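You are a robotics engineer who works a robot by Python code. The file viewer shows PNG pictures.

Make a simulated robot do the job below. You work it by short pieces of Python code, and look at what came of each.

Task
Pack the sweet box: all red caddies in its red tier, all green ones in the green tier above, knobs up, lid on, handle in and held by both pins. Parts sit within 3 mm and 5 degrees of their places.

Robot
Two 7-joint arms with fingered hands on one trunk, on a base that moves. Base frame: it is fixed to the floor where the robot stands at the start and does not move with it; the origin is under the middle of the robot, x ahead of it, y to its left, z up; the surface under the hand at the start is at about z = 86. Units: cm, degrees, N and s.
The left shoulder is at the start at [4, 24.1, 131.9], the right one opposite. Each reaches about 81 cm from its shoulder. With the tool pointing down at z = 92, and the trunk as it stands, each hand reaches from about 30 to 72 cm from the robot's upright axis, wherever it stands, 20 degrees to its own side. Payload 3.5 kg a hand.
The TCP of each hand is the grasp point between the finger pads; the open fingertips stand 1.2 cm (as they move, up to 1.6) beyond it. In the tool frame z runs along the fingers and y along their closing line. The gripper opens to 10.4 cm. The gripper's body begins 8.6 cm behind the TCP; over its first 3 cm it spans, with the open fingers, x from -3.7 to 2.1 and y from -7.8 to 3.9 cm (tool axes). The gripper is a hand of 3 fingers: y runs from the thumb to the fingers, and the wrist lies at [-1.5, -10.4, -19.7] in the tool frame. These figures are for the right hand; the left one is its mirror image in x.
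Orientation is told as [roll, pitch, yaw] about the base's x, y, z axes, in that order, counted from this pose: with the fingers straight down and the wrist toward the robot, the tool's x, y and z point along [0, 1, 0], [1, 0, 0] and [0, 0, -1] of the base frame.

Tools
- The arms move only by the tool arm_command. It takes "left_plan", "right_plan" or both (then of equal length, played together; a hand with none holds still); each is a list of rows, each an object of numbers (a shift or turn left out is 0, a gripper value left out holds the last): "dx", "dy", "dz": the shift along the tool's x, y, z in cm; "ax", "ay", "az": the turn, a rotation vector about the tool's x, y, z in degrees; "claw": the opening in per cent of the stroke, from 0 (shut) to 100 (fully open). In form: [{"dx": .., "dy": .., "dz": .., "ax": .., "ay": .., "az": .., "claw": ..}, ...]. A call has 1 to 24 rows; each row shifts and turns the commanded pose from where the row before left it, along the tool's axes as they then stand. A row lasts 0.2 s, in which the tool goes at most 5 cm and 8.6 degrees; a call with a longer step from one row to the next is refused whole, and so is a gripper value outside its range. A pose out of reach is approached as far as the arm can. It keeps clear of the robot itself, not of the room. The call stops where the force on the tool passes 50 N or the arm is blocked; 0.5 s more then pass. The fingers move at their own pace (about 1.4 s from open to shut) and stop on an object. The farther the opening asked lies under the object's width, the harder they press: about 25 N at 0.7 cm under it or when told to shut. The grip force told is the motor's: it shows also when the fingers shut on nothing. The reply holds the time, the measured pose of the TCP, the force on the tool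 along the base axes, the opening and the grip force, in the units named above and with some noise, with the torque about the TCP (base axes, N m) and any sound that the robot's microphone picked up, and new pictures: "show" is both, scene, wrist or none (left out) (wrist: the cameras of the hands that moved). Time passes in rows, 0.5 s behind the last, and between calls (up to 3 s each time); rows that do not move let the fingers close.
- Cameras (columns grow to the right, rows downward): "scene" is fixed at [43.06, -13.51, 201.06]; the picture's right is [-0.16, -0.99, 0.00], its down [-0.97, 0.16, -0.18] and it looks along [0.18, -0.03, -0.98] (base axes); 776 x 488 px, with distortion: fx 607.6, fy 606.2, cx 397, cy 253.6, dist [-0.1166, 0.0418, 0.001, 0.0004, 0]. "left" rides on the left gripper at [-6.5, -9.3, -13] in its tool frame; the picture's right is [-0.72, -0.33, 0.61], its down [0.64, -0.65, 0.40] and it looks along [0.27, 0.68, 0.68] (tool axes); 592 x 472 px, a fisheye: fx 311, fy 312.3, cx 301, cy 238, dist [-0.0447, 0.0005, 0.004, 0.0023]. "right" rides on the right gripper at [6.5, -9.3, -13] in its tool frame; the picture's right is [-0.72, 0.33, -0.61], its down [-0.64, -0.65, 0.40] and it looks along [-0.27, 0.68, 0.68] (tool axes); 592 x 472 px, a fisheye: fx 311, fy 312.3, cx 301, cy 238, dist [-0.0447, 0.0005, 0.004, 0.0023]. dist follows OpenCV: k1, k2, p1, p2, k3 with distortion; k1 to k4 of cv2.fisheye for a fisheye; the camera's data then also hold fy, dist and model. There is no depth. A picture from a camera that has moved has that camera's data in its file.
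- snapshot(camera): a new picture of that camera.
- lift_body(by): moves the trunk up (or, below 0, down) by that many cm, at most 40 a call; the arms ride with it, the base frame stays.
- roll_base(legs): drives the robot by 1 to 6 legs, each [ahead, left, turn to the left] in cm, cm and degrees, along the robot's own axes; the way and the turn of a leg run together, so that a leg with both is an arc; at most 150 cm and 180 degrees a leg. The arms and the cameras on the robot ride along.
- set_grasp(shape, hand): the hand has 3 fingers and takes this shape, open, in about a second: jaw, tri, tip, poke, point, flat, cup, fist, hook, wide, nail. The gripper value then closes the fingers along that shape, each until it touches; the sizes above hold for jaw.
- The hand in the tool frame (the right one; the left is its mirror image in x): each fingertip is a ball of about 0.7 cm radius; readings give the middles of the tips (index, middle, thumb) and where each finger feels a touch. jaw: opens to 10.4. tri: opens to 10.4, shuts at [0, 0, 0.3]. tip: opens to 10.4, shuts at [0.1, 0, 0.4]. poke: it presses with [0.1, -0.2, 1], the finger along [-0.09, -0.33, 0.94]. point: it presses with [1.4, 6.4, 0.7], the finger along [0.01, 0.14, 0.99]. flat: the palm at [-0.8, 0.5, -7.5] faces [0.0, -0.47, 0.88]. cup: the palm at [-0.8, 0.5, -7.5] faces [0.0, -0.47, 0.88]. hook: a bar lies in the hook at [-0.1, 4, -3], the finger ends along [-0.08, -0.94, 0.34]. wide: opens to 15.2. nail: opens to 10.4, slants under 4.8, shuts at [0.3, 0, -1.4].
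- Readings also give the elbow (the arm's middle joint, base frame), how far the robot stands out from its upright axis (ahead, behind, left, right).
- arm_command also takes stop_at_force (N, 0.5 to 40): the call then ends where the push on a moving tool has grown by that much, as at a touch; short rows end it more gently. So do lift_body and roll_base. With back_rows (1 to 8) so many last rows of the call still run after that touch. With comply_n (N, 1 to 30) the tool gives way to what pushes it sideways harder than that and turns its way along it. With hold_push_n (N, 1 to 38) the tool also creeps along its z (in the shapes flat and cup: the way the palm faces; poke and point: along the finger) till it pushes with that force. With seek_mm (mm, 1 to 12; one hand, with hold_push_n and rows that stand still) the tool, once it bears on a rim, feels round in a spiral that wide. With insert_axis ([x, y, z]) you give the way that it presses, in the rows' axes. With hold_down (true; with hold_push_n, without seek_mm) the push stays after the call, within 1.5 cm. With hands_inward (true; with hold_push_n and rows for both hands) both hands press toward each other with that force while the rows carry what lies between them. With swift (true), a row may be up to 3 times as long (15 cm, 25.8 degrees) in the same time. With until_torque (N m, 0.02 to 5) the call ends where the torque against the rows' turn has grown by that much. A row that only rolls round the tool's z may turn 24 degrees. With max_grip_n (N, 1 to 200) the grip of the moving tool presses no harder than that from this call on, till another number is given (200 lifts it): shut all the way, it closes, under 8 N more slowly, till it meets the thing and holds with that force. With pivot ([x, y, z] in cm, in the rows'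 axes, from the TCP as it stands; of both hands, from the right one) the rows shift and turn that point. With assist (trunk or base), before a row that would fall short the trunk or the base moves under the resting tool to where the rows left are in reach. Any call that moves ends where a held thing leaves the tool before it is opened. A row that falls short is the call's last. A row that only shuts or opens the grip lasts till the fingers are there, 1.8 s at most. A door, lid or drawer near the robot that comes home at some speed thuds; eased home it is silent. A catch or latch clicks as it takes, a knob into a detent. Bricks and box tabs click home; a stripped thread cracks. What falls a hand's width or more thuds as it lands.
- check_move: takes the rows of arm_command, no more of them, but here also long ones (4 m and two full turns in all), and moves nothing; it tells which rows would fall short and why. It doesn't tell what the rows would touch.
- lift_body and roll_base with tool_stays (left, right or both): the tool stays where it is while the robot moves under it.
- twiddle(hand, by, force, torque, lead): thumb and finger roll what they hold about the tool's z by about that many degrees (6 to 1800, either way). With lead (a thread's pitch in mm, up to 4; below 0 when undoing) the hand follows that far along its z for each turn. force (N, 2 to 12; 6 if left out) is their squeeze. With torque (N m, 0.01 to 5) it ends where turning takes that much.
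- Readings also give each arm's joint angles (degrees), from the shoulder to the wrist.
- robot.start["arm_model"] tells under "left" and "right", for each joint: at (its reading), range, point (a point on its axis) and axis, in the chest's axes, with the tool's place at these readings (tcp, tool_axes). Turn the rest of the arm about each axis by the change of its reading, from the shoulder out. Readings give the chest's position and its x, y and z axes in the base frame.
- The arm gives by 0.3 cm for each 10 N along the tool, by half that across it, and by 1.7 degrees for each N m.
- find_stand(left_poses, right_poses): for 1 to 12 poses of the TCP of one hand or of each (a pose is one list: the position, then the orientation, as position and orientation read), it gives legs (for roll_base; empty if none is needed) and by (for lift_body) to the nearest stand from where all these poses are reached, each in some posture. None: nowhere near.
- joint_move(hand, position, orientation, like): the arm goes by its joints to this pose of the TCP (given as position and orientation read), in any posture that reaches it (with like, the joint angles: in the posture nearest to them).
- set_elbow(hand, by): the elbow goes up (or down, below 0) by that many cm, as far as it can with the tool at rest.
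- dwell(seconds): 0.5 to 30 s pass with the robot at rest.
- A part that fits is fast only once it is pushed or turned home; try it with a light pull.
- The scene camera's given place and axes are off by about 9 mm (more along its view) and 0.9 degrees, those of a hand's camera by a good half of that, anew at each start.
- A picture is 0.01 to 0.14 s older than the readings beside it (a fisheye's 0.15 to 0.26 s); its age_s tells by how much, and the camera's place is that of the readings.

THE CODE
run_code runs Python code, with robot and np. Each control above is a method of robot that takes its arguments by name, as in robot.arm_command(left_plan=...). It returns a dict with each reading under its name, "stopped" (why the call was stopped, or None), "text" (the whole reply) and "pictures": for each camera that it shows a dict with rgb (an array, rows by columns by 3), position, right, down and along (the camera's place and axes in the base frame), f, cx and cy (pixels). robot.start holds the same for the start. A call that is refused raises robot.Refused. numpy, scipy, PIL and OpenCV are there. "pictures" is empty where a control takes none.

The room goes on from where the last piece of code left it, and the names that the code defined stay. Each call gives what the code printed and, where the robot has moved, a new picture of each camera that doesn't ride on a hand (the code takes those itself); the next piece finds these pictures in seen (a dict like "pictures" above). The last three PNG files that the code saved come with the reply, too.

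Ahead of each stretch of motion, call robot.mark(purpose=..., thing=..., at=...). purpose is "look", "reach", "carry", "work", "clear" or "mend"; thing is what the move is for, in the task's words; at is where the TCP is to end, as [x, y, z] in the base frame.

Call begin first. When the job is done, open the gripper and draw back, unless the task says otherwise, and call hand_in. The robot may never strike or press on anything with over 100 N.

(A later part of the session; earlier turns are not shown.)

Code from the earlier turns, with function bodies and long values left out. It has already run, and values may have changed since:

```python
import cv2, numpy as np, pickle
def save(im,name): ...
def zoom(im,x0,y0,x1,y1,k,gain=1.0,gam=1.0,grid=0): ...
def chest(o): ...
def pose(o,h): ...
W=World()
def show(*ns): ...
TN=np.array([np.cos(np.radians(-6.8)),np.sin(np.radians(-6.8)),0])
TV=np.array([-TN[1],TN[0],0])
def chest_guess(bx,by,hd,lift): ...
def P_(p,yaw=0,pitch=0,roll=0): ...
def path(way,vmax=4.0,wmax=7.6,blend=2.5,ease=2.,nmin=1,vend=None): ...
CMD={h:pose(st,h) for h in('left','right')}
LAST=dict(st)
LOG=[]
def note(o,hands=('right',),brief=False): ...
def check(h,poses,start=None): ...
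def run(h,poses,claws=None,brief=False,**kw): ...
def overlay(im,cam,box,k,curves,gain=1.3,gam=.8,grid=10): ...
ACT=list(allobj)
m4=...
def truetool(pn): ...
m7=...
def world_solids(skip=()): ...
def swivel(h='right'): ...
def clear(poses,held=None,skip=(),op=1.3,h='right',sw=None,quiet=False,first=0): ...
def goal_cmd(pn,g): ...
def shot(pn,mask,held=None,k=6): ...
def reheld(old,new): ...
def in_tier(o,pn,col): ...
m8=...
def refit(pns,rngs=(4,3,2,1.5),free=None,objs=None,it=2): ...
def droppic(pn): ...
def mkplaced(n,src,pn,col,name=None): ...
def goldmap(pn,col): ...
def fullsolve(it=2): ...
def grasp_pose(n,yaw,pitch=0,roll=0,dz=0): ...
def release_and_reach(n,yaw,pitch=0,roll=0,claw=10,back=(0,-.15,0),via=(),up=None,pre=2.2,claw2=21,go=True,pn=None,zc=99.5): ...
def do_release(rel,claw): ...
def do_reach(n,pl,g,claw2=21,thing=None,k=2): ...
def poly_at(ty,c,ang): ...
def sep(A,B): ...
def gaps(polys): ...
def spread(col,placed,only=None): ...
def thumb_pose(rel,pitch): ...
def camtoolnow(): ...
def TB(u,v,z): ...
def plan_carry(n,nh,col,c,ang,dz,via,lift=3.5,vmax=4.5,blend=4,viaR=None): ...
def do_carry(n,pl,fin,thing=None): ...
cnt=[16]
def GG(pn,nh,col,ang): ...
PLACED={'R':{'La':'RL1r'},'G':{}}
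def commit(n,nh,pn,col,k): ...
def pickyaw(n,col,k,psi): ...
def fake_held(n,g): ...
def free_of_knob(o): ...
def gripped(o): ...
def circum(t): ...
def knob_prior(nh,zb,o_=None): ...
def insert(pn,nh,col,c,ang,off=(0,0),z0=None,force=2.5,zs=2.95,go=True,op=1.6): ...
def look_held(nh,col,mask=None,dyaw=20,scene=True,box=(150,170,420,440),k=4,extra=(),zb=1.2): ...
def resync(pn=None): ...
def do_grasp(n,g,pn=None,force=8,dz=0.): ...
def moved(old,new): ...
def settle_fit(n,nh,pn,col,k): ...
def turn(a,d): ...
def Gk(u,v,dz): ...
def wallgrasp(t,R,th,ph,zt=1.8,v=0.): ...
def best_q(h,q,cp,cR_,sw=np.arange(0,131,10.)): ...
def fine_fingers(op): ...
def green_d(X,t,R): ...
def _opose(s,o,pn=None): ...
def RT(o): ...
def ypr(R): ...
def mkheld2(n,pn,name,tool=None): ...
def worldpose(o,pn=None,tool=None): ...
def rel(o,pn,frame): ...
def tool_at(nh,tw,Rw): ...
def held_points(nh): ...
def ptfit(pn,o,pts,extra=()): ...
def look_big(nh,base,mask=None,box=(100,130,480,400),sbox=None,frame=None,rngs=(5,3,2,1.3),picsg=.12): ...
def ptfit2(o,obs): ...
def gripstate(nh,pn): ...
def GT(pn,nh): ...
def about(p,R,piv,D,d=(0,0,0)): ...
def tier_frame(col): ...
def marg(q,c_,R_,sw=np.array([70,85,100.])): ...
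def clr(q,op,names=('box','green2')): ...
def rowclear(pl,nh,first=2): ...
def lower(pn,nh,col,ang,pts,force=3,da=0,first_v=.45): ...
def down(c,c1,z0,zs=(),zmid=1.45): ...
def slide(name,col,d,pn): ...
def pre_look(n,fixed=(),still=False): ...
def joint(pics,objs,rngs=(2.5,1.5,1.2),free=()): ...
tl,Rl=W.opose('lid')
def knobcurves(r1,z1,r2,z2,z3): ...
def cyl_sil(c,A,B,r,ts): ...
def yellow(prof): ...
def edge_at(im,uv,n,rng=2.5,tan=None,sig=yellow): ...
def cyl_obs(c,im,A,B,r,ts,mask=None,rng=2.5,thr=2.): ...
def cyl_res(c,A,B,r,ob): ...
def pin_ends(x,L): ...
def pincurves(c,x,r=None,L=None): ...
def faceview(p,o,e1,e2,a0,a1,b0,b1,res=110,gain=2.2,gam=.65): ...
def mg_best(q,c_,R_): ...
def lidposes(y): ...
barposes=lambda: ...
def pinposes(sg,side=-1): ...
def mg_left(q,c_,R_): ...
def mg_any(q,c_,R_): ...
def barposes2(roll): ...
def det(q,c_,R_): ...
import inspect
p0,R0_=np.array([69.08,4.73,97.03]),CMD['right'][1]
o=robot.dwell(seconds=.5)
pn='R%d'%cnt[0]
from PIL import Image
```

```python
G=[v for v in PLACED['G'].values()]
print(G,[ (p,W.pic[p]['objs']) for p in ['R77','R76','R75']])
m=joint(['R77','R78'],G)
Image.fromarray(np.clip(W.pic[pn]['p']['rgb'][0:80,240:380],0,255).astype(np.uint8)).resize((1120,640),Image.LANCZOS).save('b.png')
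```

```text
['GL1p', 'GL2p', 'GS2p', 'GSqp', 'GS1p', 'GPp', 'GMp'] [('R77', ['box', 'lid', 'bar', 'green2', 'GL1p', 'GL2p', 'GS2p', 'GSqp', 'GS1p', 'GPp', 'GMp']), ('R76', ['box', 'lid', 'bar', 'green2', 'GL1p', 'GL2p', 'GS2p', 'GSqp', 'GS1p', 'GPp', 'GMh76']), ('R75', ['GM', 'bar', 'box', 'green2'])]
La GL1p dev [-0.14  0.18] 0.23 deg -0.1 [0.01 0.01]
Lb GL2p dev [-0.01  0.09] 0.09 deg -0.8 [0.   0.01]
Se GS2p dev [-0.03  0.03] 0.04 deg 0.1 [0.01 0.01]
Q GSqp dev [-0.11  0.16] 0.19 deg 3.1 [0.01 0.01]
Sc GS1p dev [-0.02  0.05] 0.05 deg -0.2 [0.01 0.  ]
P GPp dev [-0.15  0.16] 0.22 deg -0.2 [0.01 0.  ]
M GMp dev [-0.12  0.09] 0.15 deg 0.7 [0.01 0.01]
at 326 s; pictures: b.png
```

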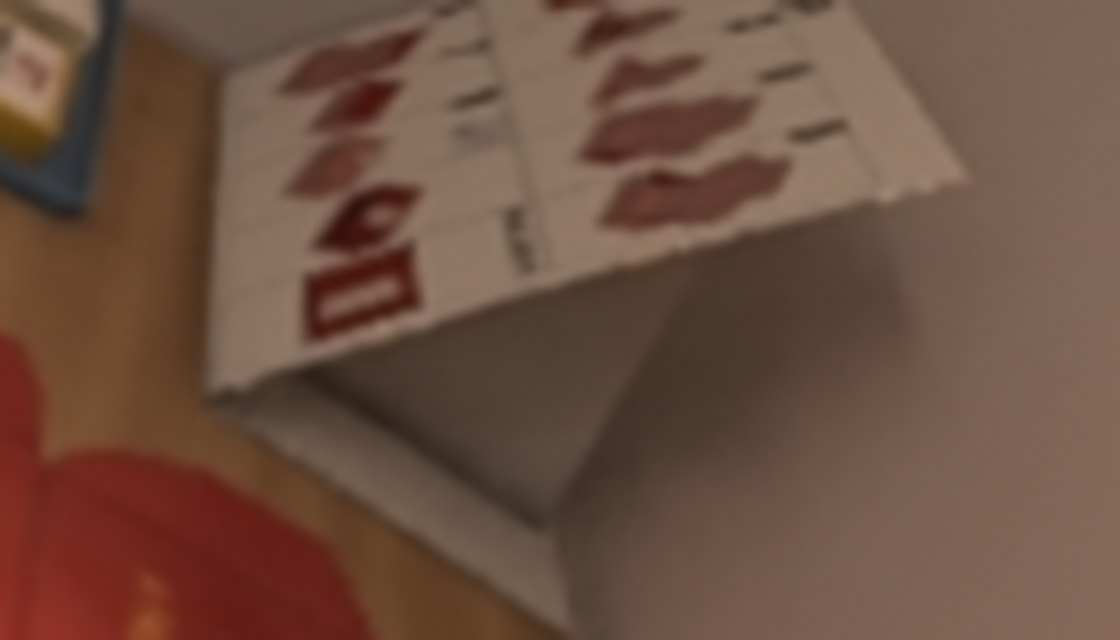

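```python
print(chest_guess(12.38,-4.65,22.1,-14), chest(LAST))
print({k:LAST[k] for k in LAST if not k.startswith(('right','left'))})
res=[]
for hd in (-7,0,8,15):
  for u in (12.8,15,16.5):
    for v in (14,18,22,26):
        b=u*TN+v*TV; c_,R_=chest_guess(b[0],b[1],hd,-14)
        ml=max((min(mg_any(q,c_,R_) for q in lidposes(y)),y) for y in (-7.4,10,25,40))
        mb=min(mg_any(q,c_,R_) for q in barposes2(0))
        res.append((min(ml[0],mb),hd,u,v,ml,mb))
res.sort(reverse=True)
for r in res[:14]: print(np.round(r[0]),r[1:4],np.round(r[4]),np.round(r[5]))
```

```text
, 77.9, -67.9, 32.4]\nright_elbow: [57.24, -31.64, 123.23]\ntrunk travel left (down, up): [-28.0, 47.4]\nrobot x, y, heading: [12.41, -4.66, 22.1]\nstands out: [61.5, 24.0, 60.0, 48.5]\nchest position: [17.26, -2.67, 118.81]\nchest axes: [[0.9172, 0.3725, -0.1411], [-0.3763, 0.9265, 0.0], [0.1308, 0.0531, 0.99]]', 'clock': 326.1, 'trunk travel left (down, up)': [-28.0, 47.4], 'robot x, y, heading': [12.41, -4.66, 22.1], 'stands out': [61.5, 24.0, 60.0, 48.5], 'chest position': [17.26, -2.67, 118.81], 'chest axes': [[0.9172, 0.3725, -0.1411], [-0.3763, 0.9265, 0.0], [0.1308, 0.0531, 0.99]], 'pictures': {'scene': {'position': array([ 43.06, -13.51, 201.06]), 'right': array([-0.16, -0.99,  0.  ]), 'down': array([-0.97,  0.16, -0.18]), 'along': array([ 0.18, -0.03, -0.98]), 'f': 607.6, 'cx': 397.0, 'cy': 253.6, 'fy': 606.2, 'dist': array([-0.12,  0.04,  0.  ,  0.  ,  0.  ]), 'model': 'radial', 'age_s': 0.045, 'rgb': array([[[128, 118, 111],
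        [127, 119, 112],
        [127, 119, 112],
        ...,
        [136, 128, 119],
        [136, 127, 118],
        [137, 128, 119]],

       [[127, 118, 111],
        [128, 119, 113],
        [127, 118, 111],
        ...,
        [137, 128, 118],
        [137, 127, 118],
        [138, 128, 118]],

       [[127, 118, 111],
        [128, 119, 112],
        [128, 118, 111],
        ...,
        [137, 127, 118],
        [137, 128, 119],
        [137, 127, 118]],

       ...,

       [[ 83,  67,  50],
        [ 85,  68,  51],
        [ 87,  69,  53],
        ...,
        [170, 131,  96],
        [169, 129,  95],
        [170, 129,  95]],

       [[ 86,  69,  53],
        [ 85,  68,  51],
        [ 86,  70,  53],
        ...,
        [169, 130,  95],
        [169, 128,  94],
        [170, 129,  95]],

       [[ 80,  64,  47],
        [ 81,  65,  48],
        [ 81,  65,  48],
        ...,
        [172, 133,  98],
        [175, 135, 101],
        [175, 134, 100]]], shape=(488, 776, 3), dtype=uint8)}, 'right': {'position': array([ 25.65, -38.12, 128.6 ]), 'right': array([ 0.33, -0.72,  0.61]), 'down': array([-0.65, -0.64, -0.41]), 'along': array([ 0.68, -0.27, -0.68]), 'f': 311.0, 'cx': 301.0, 'cy': 238.0, 'fy': 312.3, 'dist': array([-0.04,  0.  ,  0.  ,  0.  ]), 'model': 'fisheye', 'age_s': 0.235, 'rgb': array([[[0, 0, 0],
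        [0, 0, 0],
        [0, 0, 0],
        ...,
        [0, 0, 0],
        [0, 0, 1],
        [0, 0, 0]],

       [[0, 0, 0],
        [0, 0, 0],
        [0, 0, 0],
        ...,
        [0, 1, 0],
        [0, 0, 0],
        [0, 1, 1]],

       [[1, 1, 1],
        [0, 0, 0],
        [0, 0, 0],
        ...,
        [1, 2, 1],
        [0, 1, 0],
        [0, 1, 0]],

       ...,

       [[0, 0, 1],
        [1, 1, 1],
        [1, 0, 1],
        ...,
        [1, 1, 1],
        [0, 0, 0],
        [0, 0, 0]],

       [[1, 0, 1],
        [0, 0, 0],
        [1, 1, 1],
        ...,
        [0, 0, 0],
        [0, 0, 0],
        [0, 0, 0]],

       [[0, 0, 0],
        [1, 0, 1],
        [0, 0, 0],
        ...,
        [0, 0, 0],
        [0, 0, 0],
        [0, 1, 0]]], shape=(472, 592, 3), dtype=uint8)}, 'left': {'position': array([ 37.72, -12.41, 135.2 ]), 'right': array([-0.32, -0.72, -0.61]), 'down': array([-0.65,  0.64, -0.4 ]), 'along': array([ 0.68,  0.27, -0.68]), 'f': 311.0, 'cx': 301.0, 'cy': 238.0, 'fy': 312.3, 'dist': array([-0.04,  0.  ,  0.  ,  0.  ]), 'model': 'fisheye', 'age_s': 0.197, 'rgb': array([[[0, 0, 0],
        [1, 0, 0],
        [1, 0, 0],
        ...,
        [0, 0, 0],
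        [1, 0, 1],
        [1, 0, 0]],

       [[0, 0, 0],
        [0, 1, 0],
        [0, 0, 0],
        ...,
        [0, 0, 0],
        [1, 0, 1],
        [1, 0, 0]],

       [[0, 0, 0],
        [1, 1, 0],
        [0, 0, 0],
        ...,
        [0, 1, 1],
        [0, 0, 0],
        [0, 0, 0]],

       ...,

       [[0, 0, 0],
        [0, 0, 1],
        [0, 0, 1],
        ...,
        [1, 1, 1],
        [0, 1, 1],
        [0, 0, 0]],

       [[0, 0, 0],
        [0, 0, 0],
        [0, 0, 0],
        ...,
        [1, 0, 0],
        [0, 0, 0],
        [0, 0, 0]],

       [[0, 1, 0],
        [0, 0, 0],
        [1, 0, 1],
        ...,
        [2, 1, 1],
        [1, 0, 0],
        [0, 0, 1]]], shape=(472, 592, 3), dtype=uint8)}}, 'arm_model': {'left': {'at': [101.04, 3.08, -79.72, 92.21, -119.07, 98.57, -95.72], 'range': [[-66.0, 170.0], [-23.0, 147.0], [-147.0, 147.0], [2.0, 144.0], [-164.0, 164.0], [-115.0, 115.0], [-172.0, 172.0]], 'point': [[2.0, 17.35, 0.0], [2.0, 24.05, 0.0], [10.87, 24.54, 1.73], [31.61, 22.85, 6.3], [34.25, 14.13, 8.45], [33.87, -4.5, 11.81], [37.41, -4.5, 7.61]], 'axis': [[0.0, -1.0, 0.0], [-0.1914, 0.0, 0.9815], [-0.9801, -0.0537, -0.1911], [0.1978, -0.1781, -0.9639], [0.02, 0.9839, -0.1777], [0.7605, 0.1004, 0.6415], [-0.6447, -0.0002, 0.7644]], 'slides': [False, False, False, False, False, False, False], 'tcp': [45.38, -6.0, -7.31], 'tool_axes': [[-0.0007, 1.0, -0.0002], [0.9985, 0.0007, 0.0549], [0.0549, -0.0002, -0.9985]]}, 'right': {'at': [3.06, 146.68, -38.96, 128.62, 34.89, 3.87, 95.77], 'range': [[-66.0, 170.0], [-23.0, 147.0], [-147.0, 147.0], [2.0, 144.0], [-164.0, 164.0], [-115.0, 115.0], [-172.0, 172.0]], 'point': [[2.0, -17.35, 0.0], [2.0, -24.05, 0.0], [1.6, -29.02, 7.55], [2.94, -42.13, 24.29], [10.05, -44.91, 18.87], [22.33, -46.19,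 4.52], [25.88, -46.19, 0.32]], 'axis': [[0.0, -1.0, 0.0], [-0.9986, 0.0, -0.0533], [-0.0445, -0.5494, 0.8344], [0.6051, 0.6498, 0.4601], [0.6488, -0.0675, -0.7579], [0.7602, 0.0999, 0.6419], [0.6452, -0.0004, -0.764]], 'slides': [False, False, False, False, False, False, False], 'tcp': [33.85, -44.68, -14.59], 'tool_axes': [[0.0007, 1.0, 0.0001], [0.9985, -0.0007, 0.0555], [0.0555, 0.0001, -0.9985]]}}, 'stopped in row 5 (right hand)': "the force on the tool changed by as much as was asked; the commanded pose now lies on the row's line, as far along as the tool got", 'stopped in row 4 (right hand)': "the force on the tool changed by as much as was asked; the commanded pose now lies on the row's line, as far along as the tool got", 'stopped in row 18 (right hand)': "the force on the tool changed by as much as was asked; the commanded pose now lies on the row's line, as far along as the tool got", 'stopped in row 7 (right hand)': "the force on the tool changed by as much as was asked; the commanded pose now lies on the row's line, as far along as the tool got", 'stopped in row 15 (right hand)': "the force on the tool changed by as much as was asked; the commanded pose now lies on the row's line, as far along as the tool got", 'stopped in row 20 (right hand)': "the force on the tool changed by as much as was asked; the commanded pose now lies on the row's line, as far along as the tool got", 'stopped in row 22 (right hand)': "the force on the tool changed by as much as was asked; the commanded pose now lies on the row's line, as far along as the tool got", 'stopped in row 19 (right hand)': "the force on the tool changed by as much as was asked; the commanded pose now lies on the row's line, as far along as the tool got", 'stopped in row 12 (right hand)': "the force on the tool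 changed by as much as was asked; the commanded pose now lies on the row's line, as far along as the tool got", 'stopped in row 16 (right hand)': "the force on the tool changed by as much as was asked; the commanded pose now lies on the row's line, as far along as the tool got", 'stopped in row 11 (right hand)': "the force on the tool changed by as much as was asked; the commanded pose now lies on the row's line, as far along as the tool got"}
12.0 (15, 12.8, 18) [12. -7.] 13.0
12.0 (8, 16.5, 18) [12. -7.] 12.0
10.0 (0, 16.5, 26) [10. -7.] 11.0
9.0 (8, 15, 22) [ 9. -7.] 11.0
9.0 (8, 12.8, 26) [ 9. -7.] 11.0
9.0 (15, 15, 18) [ 9. 40.] 9.0
8.0 (8, 16.5, 22) [ 9. 40.] 8.0
8.0 (15, 12.8, 22) [10. 40.] 8.0
6.0 (15, 15, 14) [14. -7.] 6.0
6.0 (8, 15, 26) [10. 40.] 6.0
6.0 (15, 16.5, 18) [ 6. 40.] 7.0
5.0 (8, 15, 18) [ 5. 10.] 13.0
5.0 (15, 16.5, 14) [12. -7.] 5.0
4.0 (15, 15, 22) [ 6. 40.] 4.0
at 326 s; pictures: none, as the robot has not moved
```

```python
res=[]
for hd in (11,15,19,22):
  for u in (11.5,12.8,14.5):
    for v in (13,15,17,19,21):
        b=u*TN+v*TV; c_,R_=chest_guess(b[0],b[1],hd,-14)
        ml=max((min(mg_any(q,c_,R_) for q in lidposes(y)),y) for y in (-15,-7.4,5,20))
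        mb=min(mg_any(q,c_,R_) for q in barposes2(0))
        res.append((min(ml[0],mb),hd,u,v,ml,mb))
res.sort(reverse=True)
for r in res[:10]: print(np.round(r[0]),r[1:4],np.round(r[4]),np.round(r[5]))
hd,u,v=15,12.8,18
b=u*TN+v*TV; c_,R_=chest_guess(b[0],b[1],hd,-14)
for q in lidposes(-7.4)+barposes2(0): print(q[0].round(1),det(q,c_,R_))
```

```text
12.0 (22, 11.5, 15) [ 12. -15.] 13.0
12.0 (11, 14.5, 17) [12.  5.] 12.0
12.0 (15, 12.8, 19) [ 12. -15.] 12.0
12.0 (15, 14.5, 17) [ 12. -15.] 12.0
12.0 (19, 12.8, 15) [12. -7.] 12.0
11.0 (19, 11.5, 17) [11. -7.] 13.0
11.0 (11, 14.5, 19) [11. -7.] 13.0
11.0 (15, 12.8, 17) [11.  5.] 15.0
11.0 (19, 12.8, 17) [ 11. -15.] 11.0
11.0 (22, 12.8, 15) [ 11. -15.] 11.0
[92.8 14.9 89.1] 27@40 [ 80   4 -41  29  16 -64  42]
[92.8 14.9 94.7] 33@70 [ 90  11 -70  35  43 -68  50]
[ 63.8  11.  100. ] 11@90 [ 102   45  -88  132 -122  101  -77]
[ 63.8  11.  108.5] 15@100 [ 125   44  -95  128 -104   96  -80]
[ 52.3 -32.5  88.2] 19@30 [-14  20  71 125  50 -94 -15]
[ 52.3 -32.5  92.7] 16@40 [-24  28  74 127  59 -93  -5]
[ 63.8  11.  104.3] 13@100 [ 120   45  -98  131 -110   95  -76]
[ 63.8  11.  108. ] 15@100 [ 125   44  -96  128 -104   96  -79]
at 326 s; pictures: none, as the robot has not moved
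```

```python
def leg_to(hd,u,v):
    x,y,h=LAST['robot x, y, heading']; b=u*TN+v*TV; turn=hd-h; d=b[:2]-np.array([x,y])
    a=np.radians(h+turn/2); k=1 if abs(turn)<1e-3 else np.radians(turn)/2/np.sin(np.radians(turn)/2)
    return [float(k*(np.cos(a)*d[0]+np.sin(a)*d[1])),float(k*(-np.sin(a)*d[0]+np.cos(a)*d[1])),float(turn)]
lg=leg_to(17,12.8,16.5); print(lg)
robot.mark(purpose='reach',thing='lid',at=[float(tl[0]),float(tl[1]),89.1])
o=robot.roll_base(legs=[lg]); CMD['right']=pose(o,'right'); CMD['left']=pose(o,'left'); note(o)
print(o['robot x, y, heading'],o['left_position'],o['chest position'])
```

```text
[8.661323534238822, 17.654245719252973, -5.100000000000001]
right t 328.0 pos [ 71.93  19.16 109.23] ori [-2.4, -2.0, 48.2] err [0. 0. 0.] [0. 0. 0.] F [-0.3, -0.6, -0.6] T [0.02, 0.01, -0.01] open 3.25 grip 0.1
   q [108.2, 41.7, -84.4, 102.3, 77.9, -67.9, 32.4] elbow [56.85, -16.03, 122.82] tips [[0.87, 2.46, 0.39], [-0.77, 2.35, 0.42], [-0.03, -2.37, 0.28]]
[14.52, 15.0, 17.2] [38.14, 61.87, 108.81] [19.72, 16.59, 118.98]
at 328 s; pictures: scene
```

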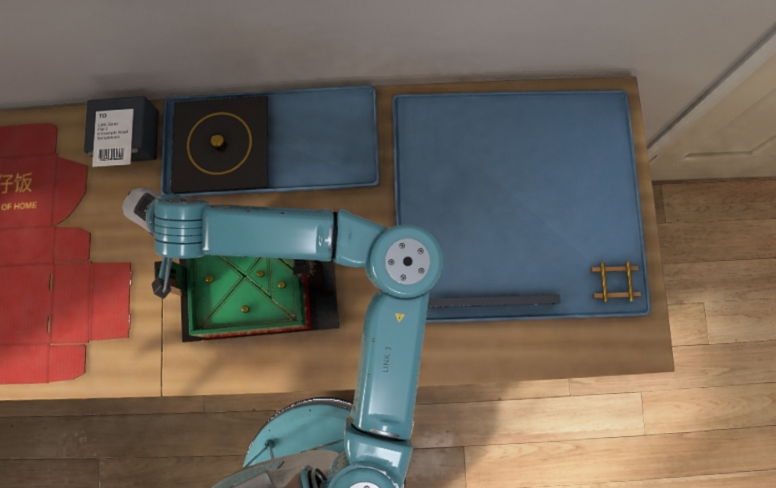

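```python
cnt[0]+=1; pn='R%d'%cnt[0]; shot(pn,m4); W.sg['pic:'+pn][:]=.2
refit([pn],(4,3,2,1.3),free=['pic:'+pn],objs=ACT)
show('pic:'+pn); print(truetool(pn)[0],pose(LAST,'right')[0])
save(W.draw(pn,(0,0,592,472),2,1.3,.75),'a.png')
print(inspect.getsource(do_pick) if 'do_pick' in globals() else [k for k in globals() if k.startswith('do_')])
```

```text
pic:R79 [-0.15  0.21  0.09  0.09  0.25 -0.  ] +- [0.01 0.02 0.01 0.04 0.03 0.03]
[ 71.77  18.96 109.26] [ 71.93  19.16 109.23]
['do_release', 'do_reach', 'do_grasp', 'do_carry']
at 328 s; pictures: a.png
```

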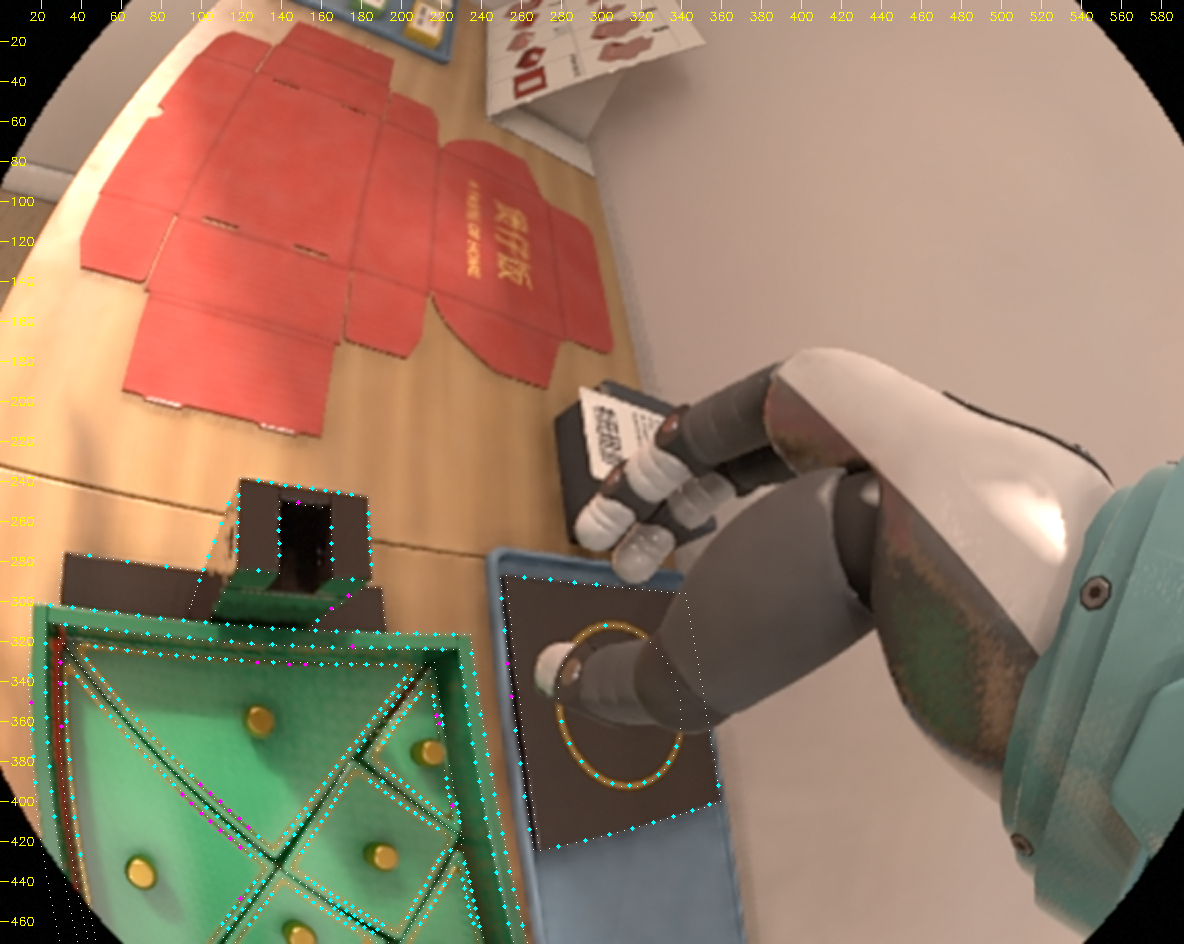

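```python
c_,R_=chest(LAST)
for y in (-15,-7,0,10,20,30):
    print(y,[det(q,c_,R_) for q in lidposes(y)])
```

```text
-15 ['none', '16@20 [ 85  -2 -21  19  -5 -67  45]', '14@100 [ 111   41 -102  129 -118   98  -64]', '18@110 [ 132   40 -108  126 -100   93  -69]']
-7 ['14@20 [ 81  -1 -21  16  -2 -57  38]', '27@40 [ 83   5 -40  30  17 -68  41]', '13@90 [  99   45  -89  131 -124  101  -77]', '16@100 [ 123   44  -97  128 -106   96  -78]']
0 ['22@20 [ 77   2 -21  25   3 -59  28]', '31@50 [ 83  10 -50  33  29 -66  36]', '11@80 [  87   47  -75  132 -129  103  -90]', '15@90 [ 111   47  -84  129 -110  100  -88]']
10 ['25@20 [ 76   4 -20  27  11 -58  15]', '33@50 [ 83  12 -49  35  36 -63  24]', '10@70 [  73   47  -60  133 -133  102 -106]', '14@80 [  99   49  -70  130 -113  100 -102]']
20 ['22@20 [ 77   5 -19  24  19 -55   0]', '31@30 [ 80   9 -29  33  27 -64   5]', '10@60 [  61   45  -45  133 -134  102 -123]', '14@80 [  99   53  -70  130 -111   93 -113]']
30 ['none', '24@20 [ 82   7 -19  26  28 -62 -12]', '11@50 [  52   40  -32  132 -133  102 -140]', '15@70 [  86   52  -55  129 -111   94 -127]']
at 328 s; pictures: none, as the robot has not moved
```

```python
resync()
g=P_(tl+[0,0,2.4],3); hv=P_(tl+[0,0,7.5],3)
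for sw in (20,40,60,80,100):
    clear([hv,g],op=4.5,sw=sw,skip=('lid',))
p0,R0_=CMD['right']
way=[(p0,R0_),P_([86,16.3,105],15),P_(tl+[-.6,0,11],3),hv]
pl=path(way); print(len(pl)); 
for q in pl: print(q[0].round(1),end=' ')
print(); check('right',pl); clear(pl,op=4.5)
```

```text
resync [-0.09 -0.05  0.1 ]
clear {'tips': (1.25, 'table', 1), 'hand': (4.48, 'table', 1), 'arm': (0.58, 'box11', 1)} swivel 20 min joint margin 24
clear {'tips': (1.25, 'table', 1), 'hand': (4.48, 'table', 1), 'arm': (0.69, 'box11', 1)} swivel 40 min joint margin 24
clear {'tips': (1.25, 'table', 1), 'hand': (4.48, 'table', 1), 'arm': (1.34, 'box11', 1)} swivel 60 min joint margin 24
clear {'tips': (1.25, 'table', 1), 'hand': (4.48, 'table', 1), 'arm': (2.34, 'box11', 1)} swivel 80 min joint margin 24
clear {'tips': (1.25, 'table', 1), 'hand': (4.48, 'table', 1), 'arm': (3.29, 'box12', 1)} swivel 100 min joint margin 24
10
[ 72.6  19.  109.1] [ 74.9  18.5 108.4] [ 78.   17.9 107.4] [ 81.1  17.3 106.5] [ 84.2  16.7 105.5] [ 87.   16.1 103.7] [ 89.5  15.5 100.9] [91.8 15.  97.9] [92.7 15.  95.1] [92.8 14.9 94.2] 
check: every row is in reach
clear {'tips': (2.55, 'lid1', 9), 'hand': (5.78, 'lid1', 9), 'arm': (5.42, 'box12', 9)} swivel 86.0 min joint margin 32
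at 328 s; pictures: scene
```

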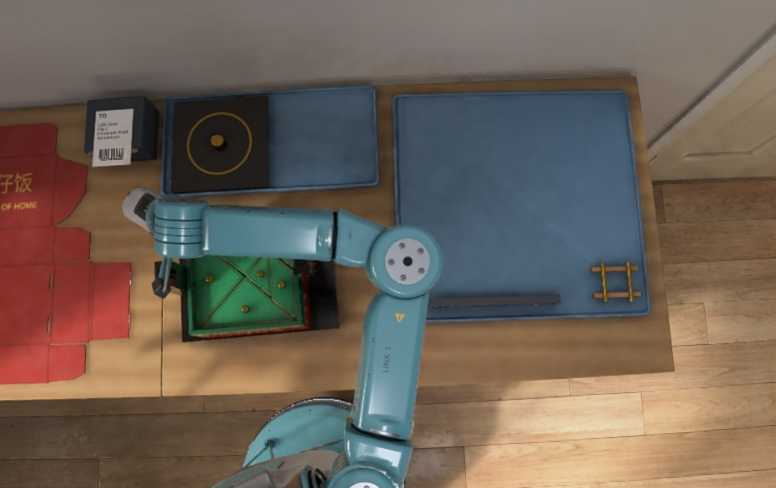

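```python
robot.mark(purpose='reach',thing='lid',at=[float(x) for x in g[0]])
cl=list(np.linspace(33,44,len(pl)))
o=run('right',pl+[pl[-1]]*2,cl+[44,44])
print(swivel(),o['chest position'])
cnt[0]+=1; pn='R%d'%cnt[0]; shot(pn,m4); W.sg['pic:'+pn][:]=.2
refit([pn],(4,3,2,1.3),free=['pic:'+pn],objs=ACT)
show('pic:'+pn); print(truetool(pn)[0],pose(LAST,'right')[0])
save(W.draw(pn,(0,0,592,472),2,1.3,.75),'a.png')
```

```text
right t 330.5 pos [92.84 14.85 94.2 ] ori [0.1, -0.2, 3.2] err [ 0.02 -0.1  -0.  ] [ 0.11 -0.19  0.2 ] F [0.8, 0.2, 0.1] T [0.01, 0.0, -0.01] open 4.48 grip 0.1
   q [93.5, 14.5, -91.1, 34.3, 65.3, -55.2, 42.4] elbow [58.42, -1.64, 116.33] tips [[0.87, 2.85, 0.4], [-0.85, 3.07, 0.35], [-0.04, -3.07, 0.37]]
    left_mean force : [-0.08, -0.15, -0.21]
    right_mean force : [-0.28, -0.18, -0.13]
    right joints allow a turn about the tool's z of : [20.0, -30.0]
90.0 [19.73, 16.55, 119.08]
pic:R80 [ 0.09  0.06  0.14  0.03 -0.2   0.67] +- [0.06 0.05 0.02 0.11 0.13 0.09]
[92.86 14.79 94.19] [92.84 14.85 94.2 ]
at 331 s; pictures: scene, a.png
```

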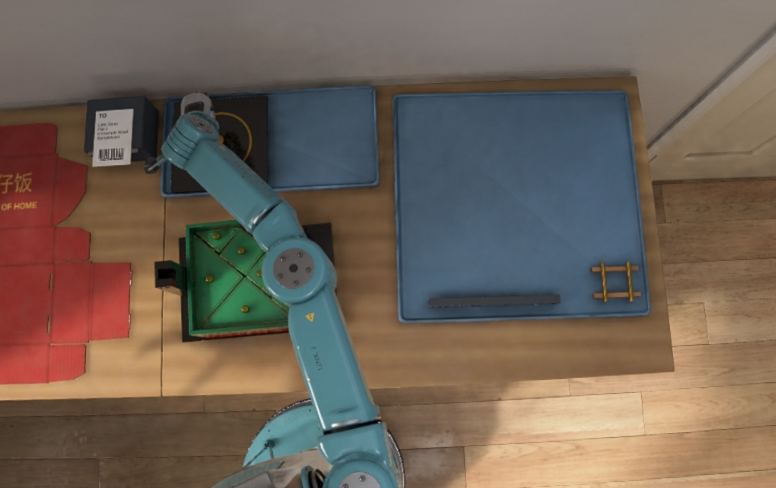

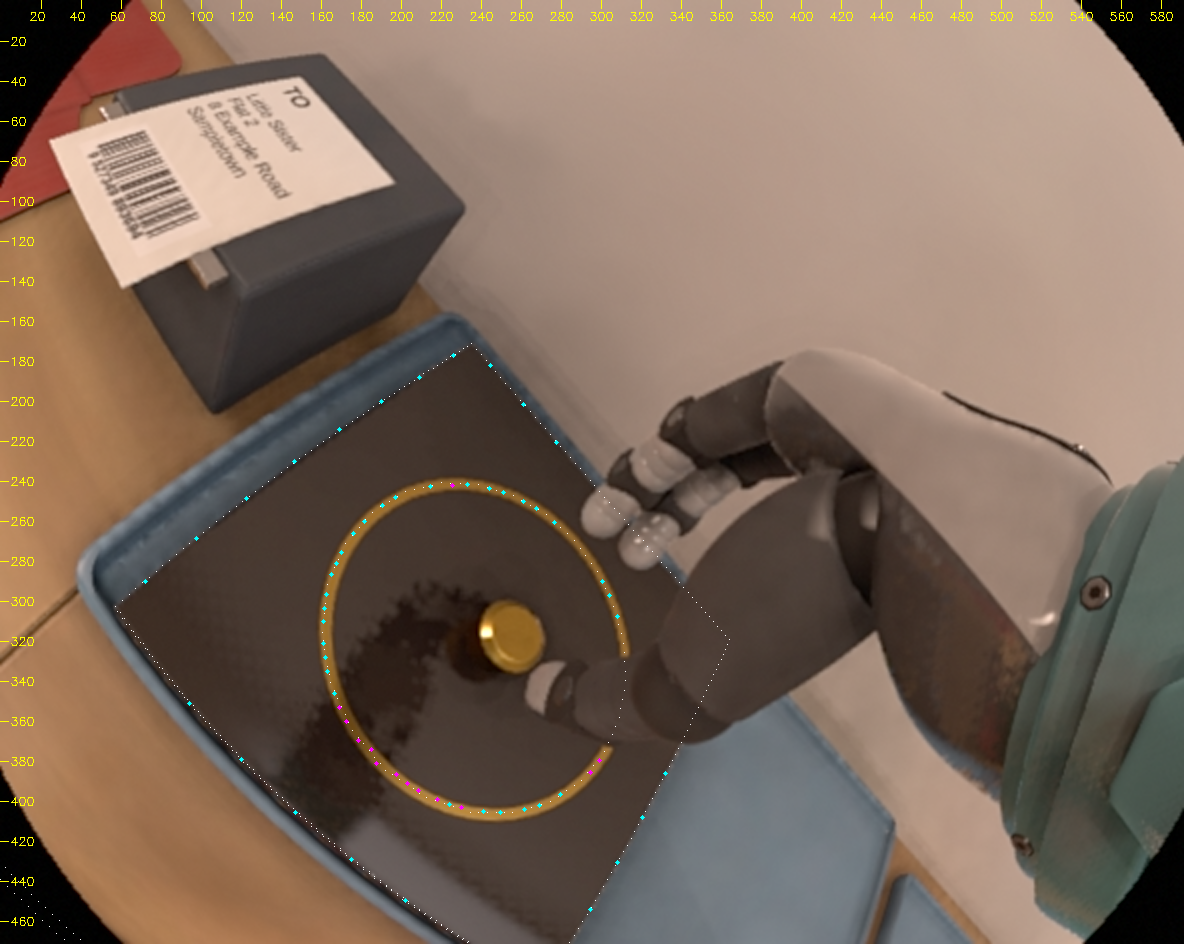

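```python
W.sg['pic:'+pn][:]=[.1,.1,.1,.12,.12,.12]
print(sorted({k[0] for k in W.obs if k[1]=='lid'}))
print(W.v['pose:lid'],W.v['lid'],W.sg['lid'],W.sg['pose:lid'])
for rng in (2.5,1.5,1.2):
    for p_ in ('R78','R79','R80'): W.measure(p_,['lid'],rng=rng)
    fr=['pose:lid','lid','pic:R80']
    m=W.solve(fr,it=2,keys=[k for k in W.obs if k[1]=='lid' or k[0]=='R80'])
show('pose:lid','lid','pic:R80')
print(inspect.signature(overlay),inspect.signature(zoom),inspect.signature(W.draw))
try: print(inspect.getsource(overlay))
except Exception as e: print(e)
save(W.draw(pn,(30,150,400,472),3,1.3,.75),'a.png')
```

```text
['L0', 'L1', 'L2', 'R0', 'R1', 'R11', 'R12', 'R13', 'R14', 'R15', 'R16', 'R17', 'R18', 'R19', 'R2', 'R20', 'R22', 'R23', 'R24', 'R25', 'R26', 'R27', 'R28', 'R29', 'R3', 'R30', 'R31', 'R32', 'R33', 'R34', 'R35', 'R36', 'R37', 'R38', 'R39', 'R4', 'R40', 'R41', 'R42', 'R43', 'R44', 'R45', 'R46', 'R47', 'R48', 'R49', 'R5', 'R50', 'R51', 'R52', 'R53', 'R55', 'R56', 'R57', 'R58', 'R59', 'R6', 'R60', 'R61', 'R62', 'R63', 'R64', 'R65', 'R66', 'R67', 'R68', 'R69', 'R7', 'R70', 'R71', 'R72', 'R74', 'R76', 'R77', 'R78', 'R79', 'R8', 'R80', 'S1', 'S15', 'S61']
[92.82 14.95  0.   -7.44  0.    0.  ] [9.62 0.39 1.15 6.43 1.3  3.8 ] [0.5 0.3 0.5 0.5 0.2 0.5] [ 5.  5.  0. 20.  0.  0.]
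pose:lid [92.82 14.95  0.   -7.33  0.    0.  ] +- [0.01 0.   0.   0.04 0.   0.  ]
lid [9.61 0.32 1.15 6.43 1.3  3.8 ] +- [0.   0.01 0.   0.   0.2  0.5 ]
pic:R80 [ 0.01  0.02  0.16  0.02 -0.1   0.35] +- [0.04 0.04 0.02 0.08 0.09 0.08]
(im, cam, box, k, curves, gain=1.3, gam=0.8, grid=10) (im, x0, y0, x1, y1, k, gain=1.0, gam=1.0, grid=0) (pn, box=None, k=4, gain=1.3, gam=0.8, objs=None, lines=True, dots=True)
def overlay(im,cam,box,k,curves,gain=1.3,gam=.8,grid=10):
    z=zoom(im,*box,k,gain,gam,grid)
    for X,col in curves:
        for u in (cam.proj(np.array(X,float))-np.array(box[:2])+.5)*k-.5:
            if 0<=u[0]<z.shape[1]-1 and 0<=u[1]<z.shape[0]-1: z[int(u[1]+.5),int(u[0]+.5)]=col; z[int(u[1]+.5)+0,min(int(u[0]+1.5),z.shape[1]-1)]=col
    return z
at 331 s; pictures: a.png
```

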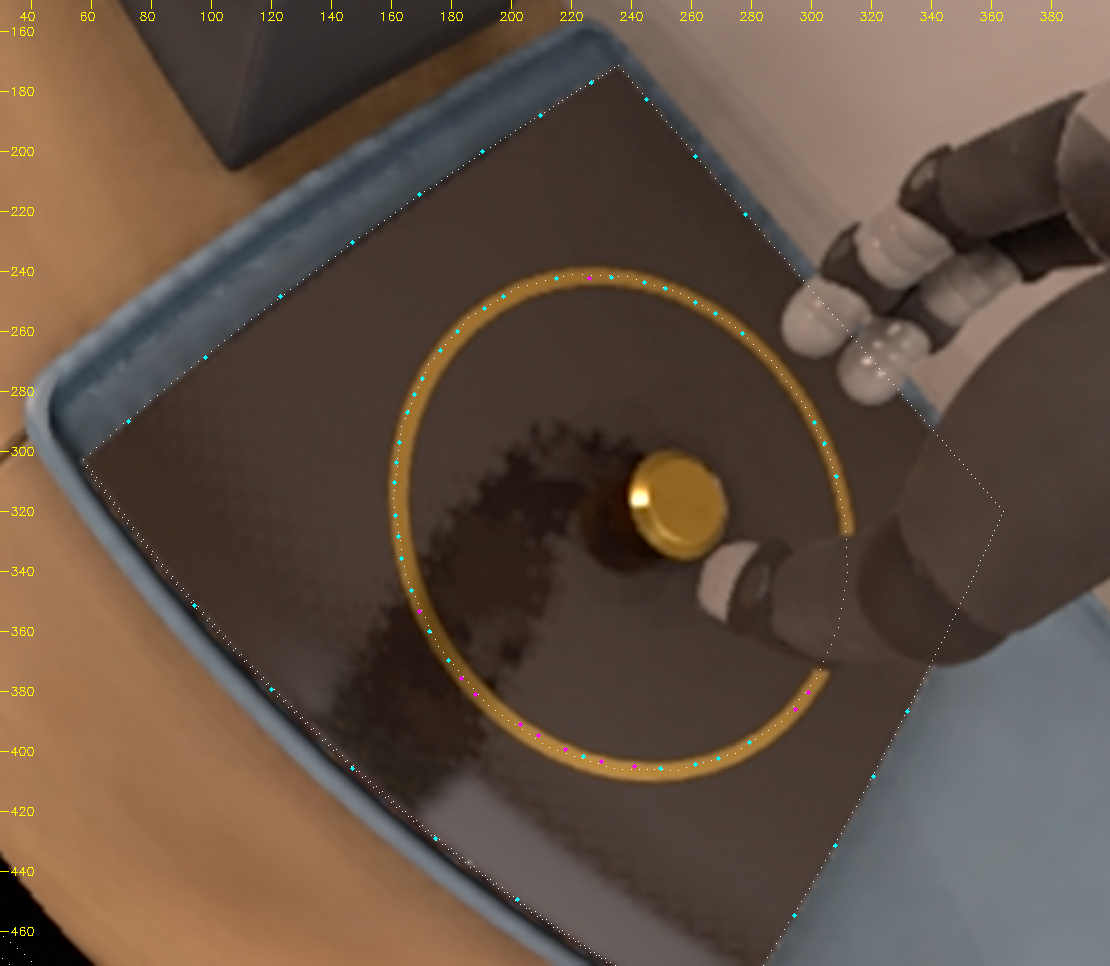

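```python
tl,Rl=W.opose('lid'); print(tl)
a=np.linspace(0,2*np.pi,90)
circ=lambda r,z,c=tl:np.c_[c[0]+r*np.cos(a),c[1]+r*np.sin(a),np.full_like(a,c[2]+z)]
im=W.pic[pn]['p']['rgb']; cam=W.cam(pn)
z1=overlay(im,cam,(210,285,290,355),12,[(circ(1.1,1.15),(0,255,0)),(circ(1.3,2.7),(255,0,255)),(circ(1.05,3.15),(0,255,255)),(circ(1.3,1.15),(255,255,0))],2.0,.6)
save(z1,'a.png')
save(zoom(im,210,285,290,355,12,3.0,.6,10),'b.png')
```

```text
[92.82 14.95 86.7 ]
at 331 s; pictures: a.png, b.png
```

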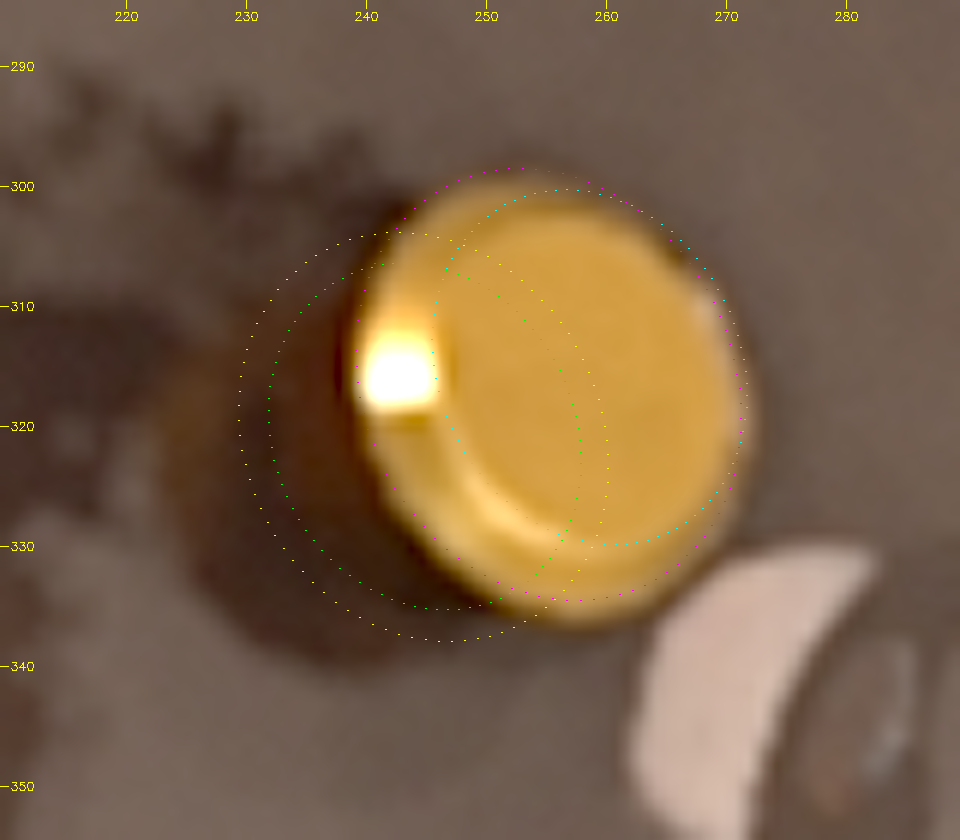

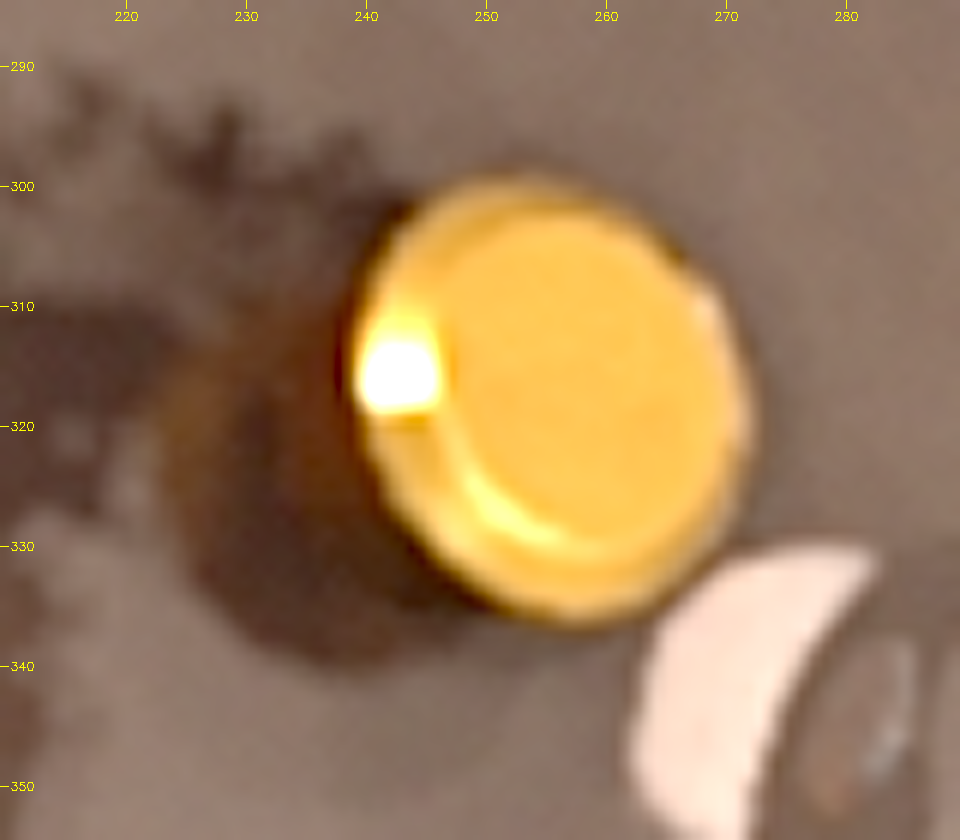

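```python
resync(pn); p0,R0_=CMD['right']
Rg=P_([0,0,0],3)[1]; tgt=tl+[0,0,2.45]-Rg@[0,.1,0]
off=p0-truetool(pn)[0]; print(off); tgt=tgt+off
d=p0[2]-tgt[2]
pl=[(tgt+[0,0,d*f],Rg) for f in(.65,.3,.08,0)]
clear(pl,op=4.5,skip=('lid',)); check('right',pl)
robot.mark(purpose='reach',thing='lid',at=[float(x) for x in tgt])
o=run('right',pl+[pl[-1]]*2,[None]*4+[0,0],max_grip_n=14)
print(gripped(o))
```

```text
resync [ 0.02 -0.11  0.02]
[-0.04  0.01  0.06]
clear {'tips': (1.36, 'table', 3), 'hand': (4.59, 'table', 3), 'arm': (2.81, 'box12', 3)} swivel 90.0 min joint margin 26
check: every row is in reach
right t 334.0 pos [92.67 15.18 89.1 ] ori [0.3, 0.2, 2.8] err [-0.01  0.22 -0.11] [ 0.29  0.21 -0.2 ] F [0.8, 0.2, 0.9] T [0.03, -0.04, 0.05] open 1.67 grip 14.1
   q [88.3, 10.7, -90.2, 26.8, 64.2, -50.2, 40.9] elbow [57.86, 0.12, 113.85] tips [[0.94, 1.37, 0.46], [-0.86, 1.68, 0.43], [-0.08, -1.69, 0.25]]
    left_mean force : [0.29, 0.05, 0.01]
    right_mean force : [1.43, 0.55, -0.26]
    right_touch : [[0.53, 1.13, 0.28], [-0.72, 1.17, 0.41], [-0.06, -1.13, 0.23]]
    right joints allow a turn about the tool's z of : [10.0, -20.0]
True
at 334 s; pictures: scene
```

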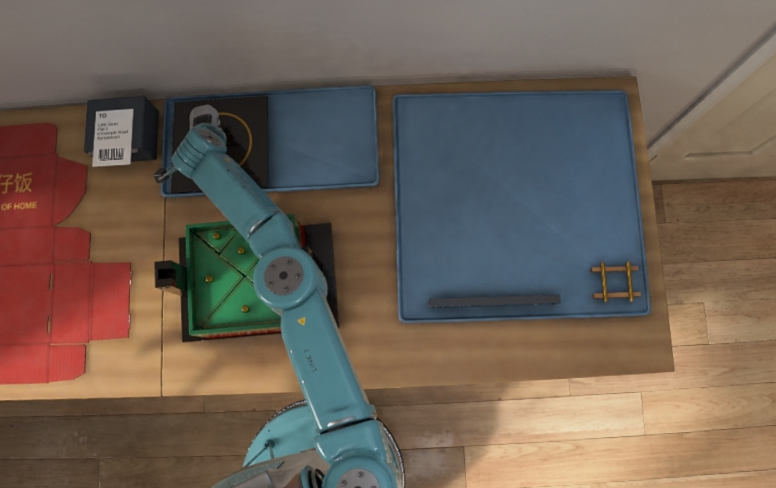

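```python
cnt[0]+=1; pn='R%d'%cnt[0]; shot(pn,m7|m8); W.sg['pic:'+pn][:]=[.1,.1,.1,.12,.12,.12]
W.obj['lid2']=dict(W.obj['lid']); W.par('pose:lid2',W.v['pose:lid'],[.5,.5,.2,3,2,2])
W.pic[pn]['objs']=[o_ for o_ in ACT if o_!='lid']+['lid2']
refit([pn],(4,3,2,1.3),free=['pose:lid2'],objs=['lid2'])
show('pose:lid2'); print(truetool(pn)[0],pose(LAST,'right')[0])
save(W.draw(pn,(0,100,450,472),2,1.3,.75),'a.png')
```

```text
pose:lid2 [92.76 14.99  0.06 -6.85  1.28  1.31] +- [0.01 0.01 0.01 0.1  0.13 0.11]
[92.69 15.23 89.17] [92.67 15.18 89.1 ]
at 334 s; pictures: a.png
```

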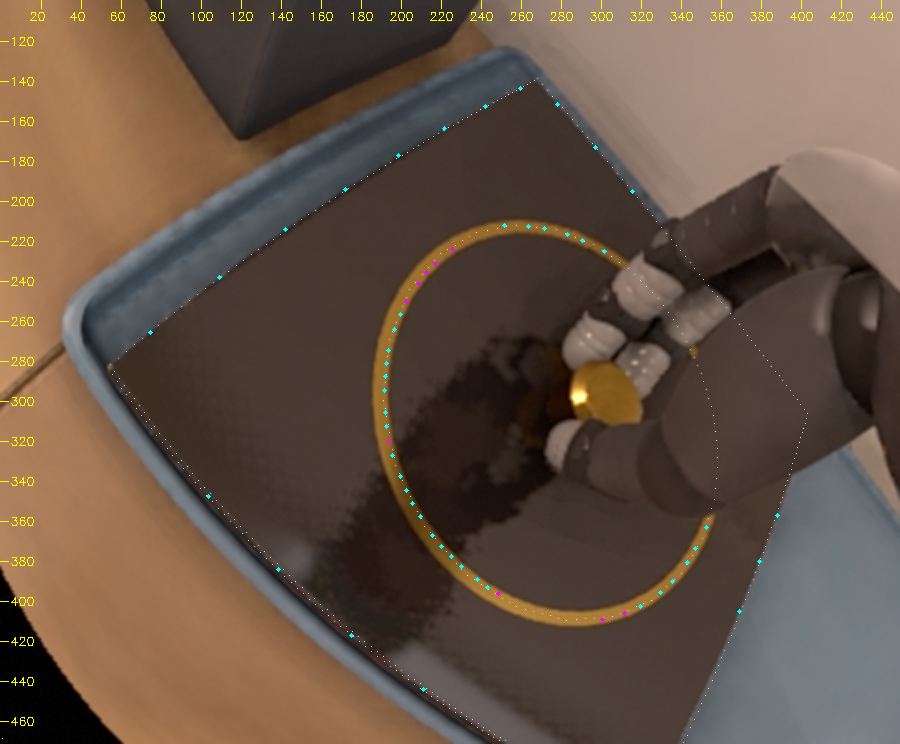

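```python
O=W.obj['lid']; G=O['geom'](W.v,O,True)
for k,v in G.items(): print(k,type(v),getattr(v,'shape',None), v if k not in('E','solids') else '')
print(G['E'][:14].round(2))
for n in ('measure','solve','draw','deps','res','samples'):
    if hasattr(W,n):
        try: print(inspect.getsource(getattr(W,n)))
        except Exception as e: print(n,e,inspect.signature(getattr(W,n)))
print([a for a in dir(W) if not a.startswith('_')])
```

```text
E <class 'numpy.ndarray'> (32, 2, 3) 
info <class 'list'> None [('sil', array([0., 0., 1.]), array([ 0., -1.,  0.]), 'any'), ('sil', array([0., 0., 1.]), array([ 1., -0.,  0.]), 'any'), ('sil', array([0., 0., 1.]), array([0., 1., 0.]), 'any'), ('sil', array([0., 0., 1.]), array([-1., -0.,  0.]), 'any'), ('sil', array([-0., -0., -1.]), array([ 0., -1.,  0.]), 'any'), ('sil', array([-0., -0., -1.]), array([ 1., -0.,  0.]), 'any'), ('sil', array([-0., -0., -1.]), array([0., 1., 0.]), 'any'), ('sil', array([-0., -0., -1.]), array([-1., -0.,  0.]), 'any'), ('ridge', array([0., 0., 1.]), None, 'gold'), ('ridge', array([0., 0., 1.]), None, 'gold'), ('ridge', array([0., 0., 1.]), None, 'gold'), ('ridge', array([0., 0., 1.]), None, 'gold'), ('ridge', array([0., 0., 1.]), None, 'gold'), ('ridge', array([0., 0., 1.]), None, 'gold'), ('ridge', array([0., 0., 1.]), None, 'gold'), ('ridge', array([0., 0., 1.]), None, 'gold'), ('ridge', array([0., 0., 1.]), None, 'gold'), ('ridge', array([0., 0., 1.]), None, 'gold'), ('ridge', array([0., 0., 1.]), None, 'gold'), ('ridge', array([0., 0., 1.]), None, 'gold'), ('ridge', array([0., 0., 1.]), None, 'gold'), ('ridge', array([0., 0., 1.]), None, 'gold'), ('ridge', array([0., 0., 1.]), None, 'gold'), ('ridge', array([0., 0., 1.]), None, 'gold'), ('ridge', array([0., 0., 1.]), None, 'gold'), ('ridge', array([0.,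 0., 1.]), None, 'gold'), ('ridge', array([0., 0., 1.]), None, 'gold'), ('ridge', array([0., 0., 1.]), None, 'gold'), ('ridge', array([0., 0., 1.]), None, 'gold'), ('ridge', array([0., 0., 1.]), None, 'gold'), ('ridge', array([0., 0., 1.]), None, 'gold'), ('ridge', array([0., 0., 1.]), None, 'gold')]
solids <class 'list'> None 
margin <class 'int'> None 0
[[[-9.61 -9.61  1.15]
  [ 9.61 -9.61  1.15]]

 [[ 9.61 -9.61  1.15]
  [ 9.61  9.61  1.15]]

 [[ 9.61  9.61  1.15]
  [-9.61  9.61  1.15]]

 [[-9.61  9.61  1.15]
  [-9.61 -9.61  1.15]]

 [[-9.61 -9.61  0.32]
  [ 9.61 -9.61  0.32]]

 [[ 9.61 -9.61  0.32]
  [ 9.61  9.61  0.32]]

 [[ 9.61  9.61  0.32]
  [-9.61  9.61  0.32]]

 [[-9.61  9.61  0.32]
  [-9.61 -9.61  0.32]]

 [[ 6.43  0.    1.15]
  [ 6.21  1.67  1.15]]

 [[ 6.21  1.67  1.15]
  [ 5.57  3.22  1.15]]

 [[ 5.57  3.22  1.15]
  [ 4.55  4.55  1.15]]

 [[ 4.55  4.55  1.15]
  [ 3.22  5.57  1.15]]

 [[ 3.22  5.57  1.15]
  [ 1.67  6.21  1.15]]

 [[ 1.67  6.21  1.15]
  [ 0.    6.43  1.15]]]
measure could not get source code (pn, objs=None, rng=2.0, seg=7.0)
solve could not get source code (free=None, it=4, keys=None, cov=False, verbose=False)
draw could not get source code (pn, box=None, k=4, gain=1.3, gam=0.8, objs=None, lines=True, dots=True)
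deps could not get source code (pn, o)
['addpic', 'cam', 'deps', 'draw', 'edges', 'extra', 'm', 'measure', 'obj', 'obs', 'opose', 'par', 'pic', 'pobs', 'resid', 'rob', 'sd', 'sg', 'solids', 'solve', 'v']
at 334 s; pictures: none, as the robot has not moved
```

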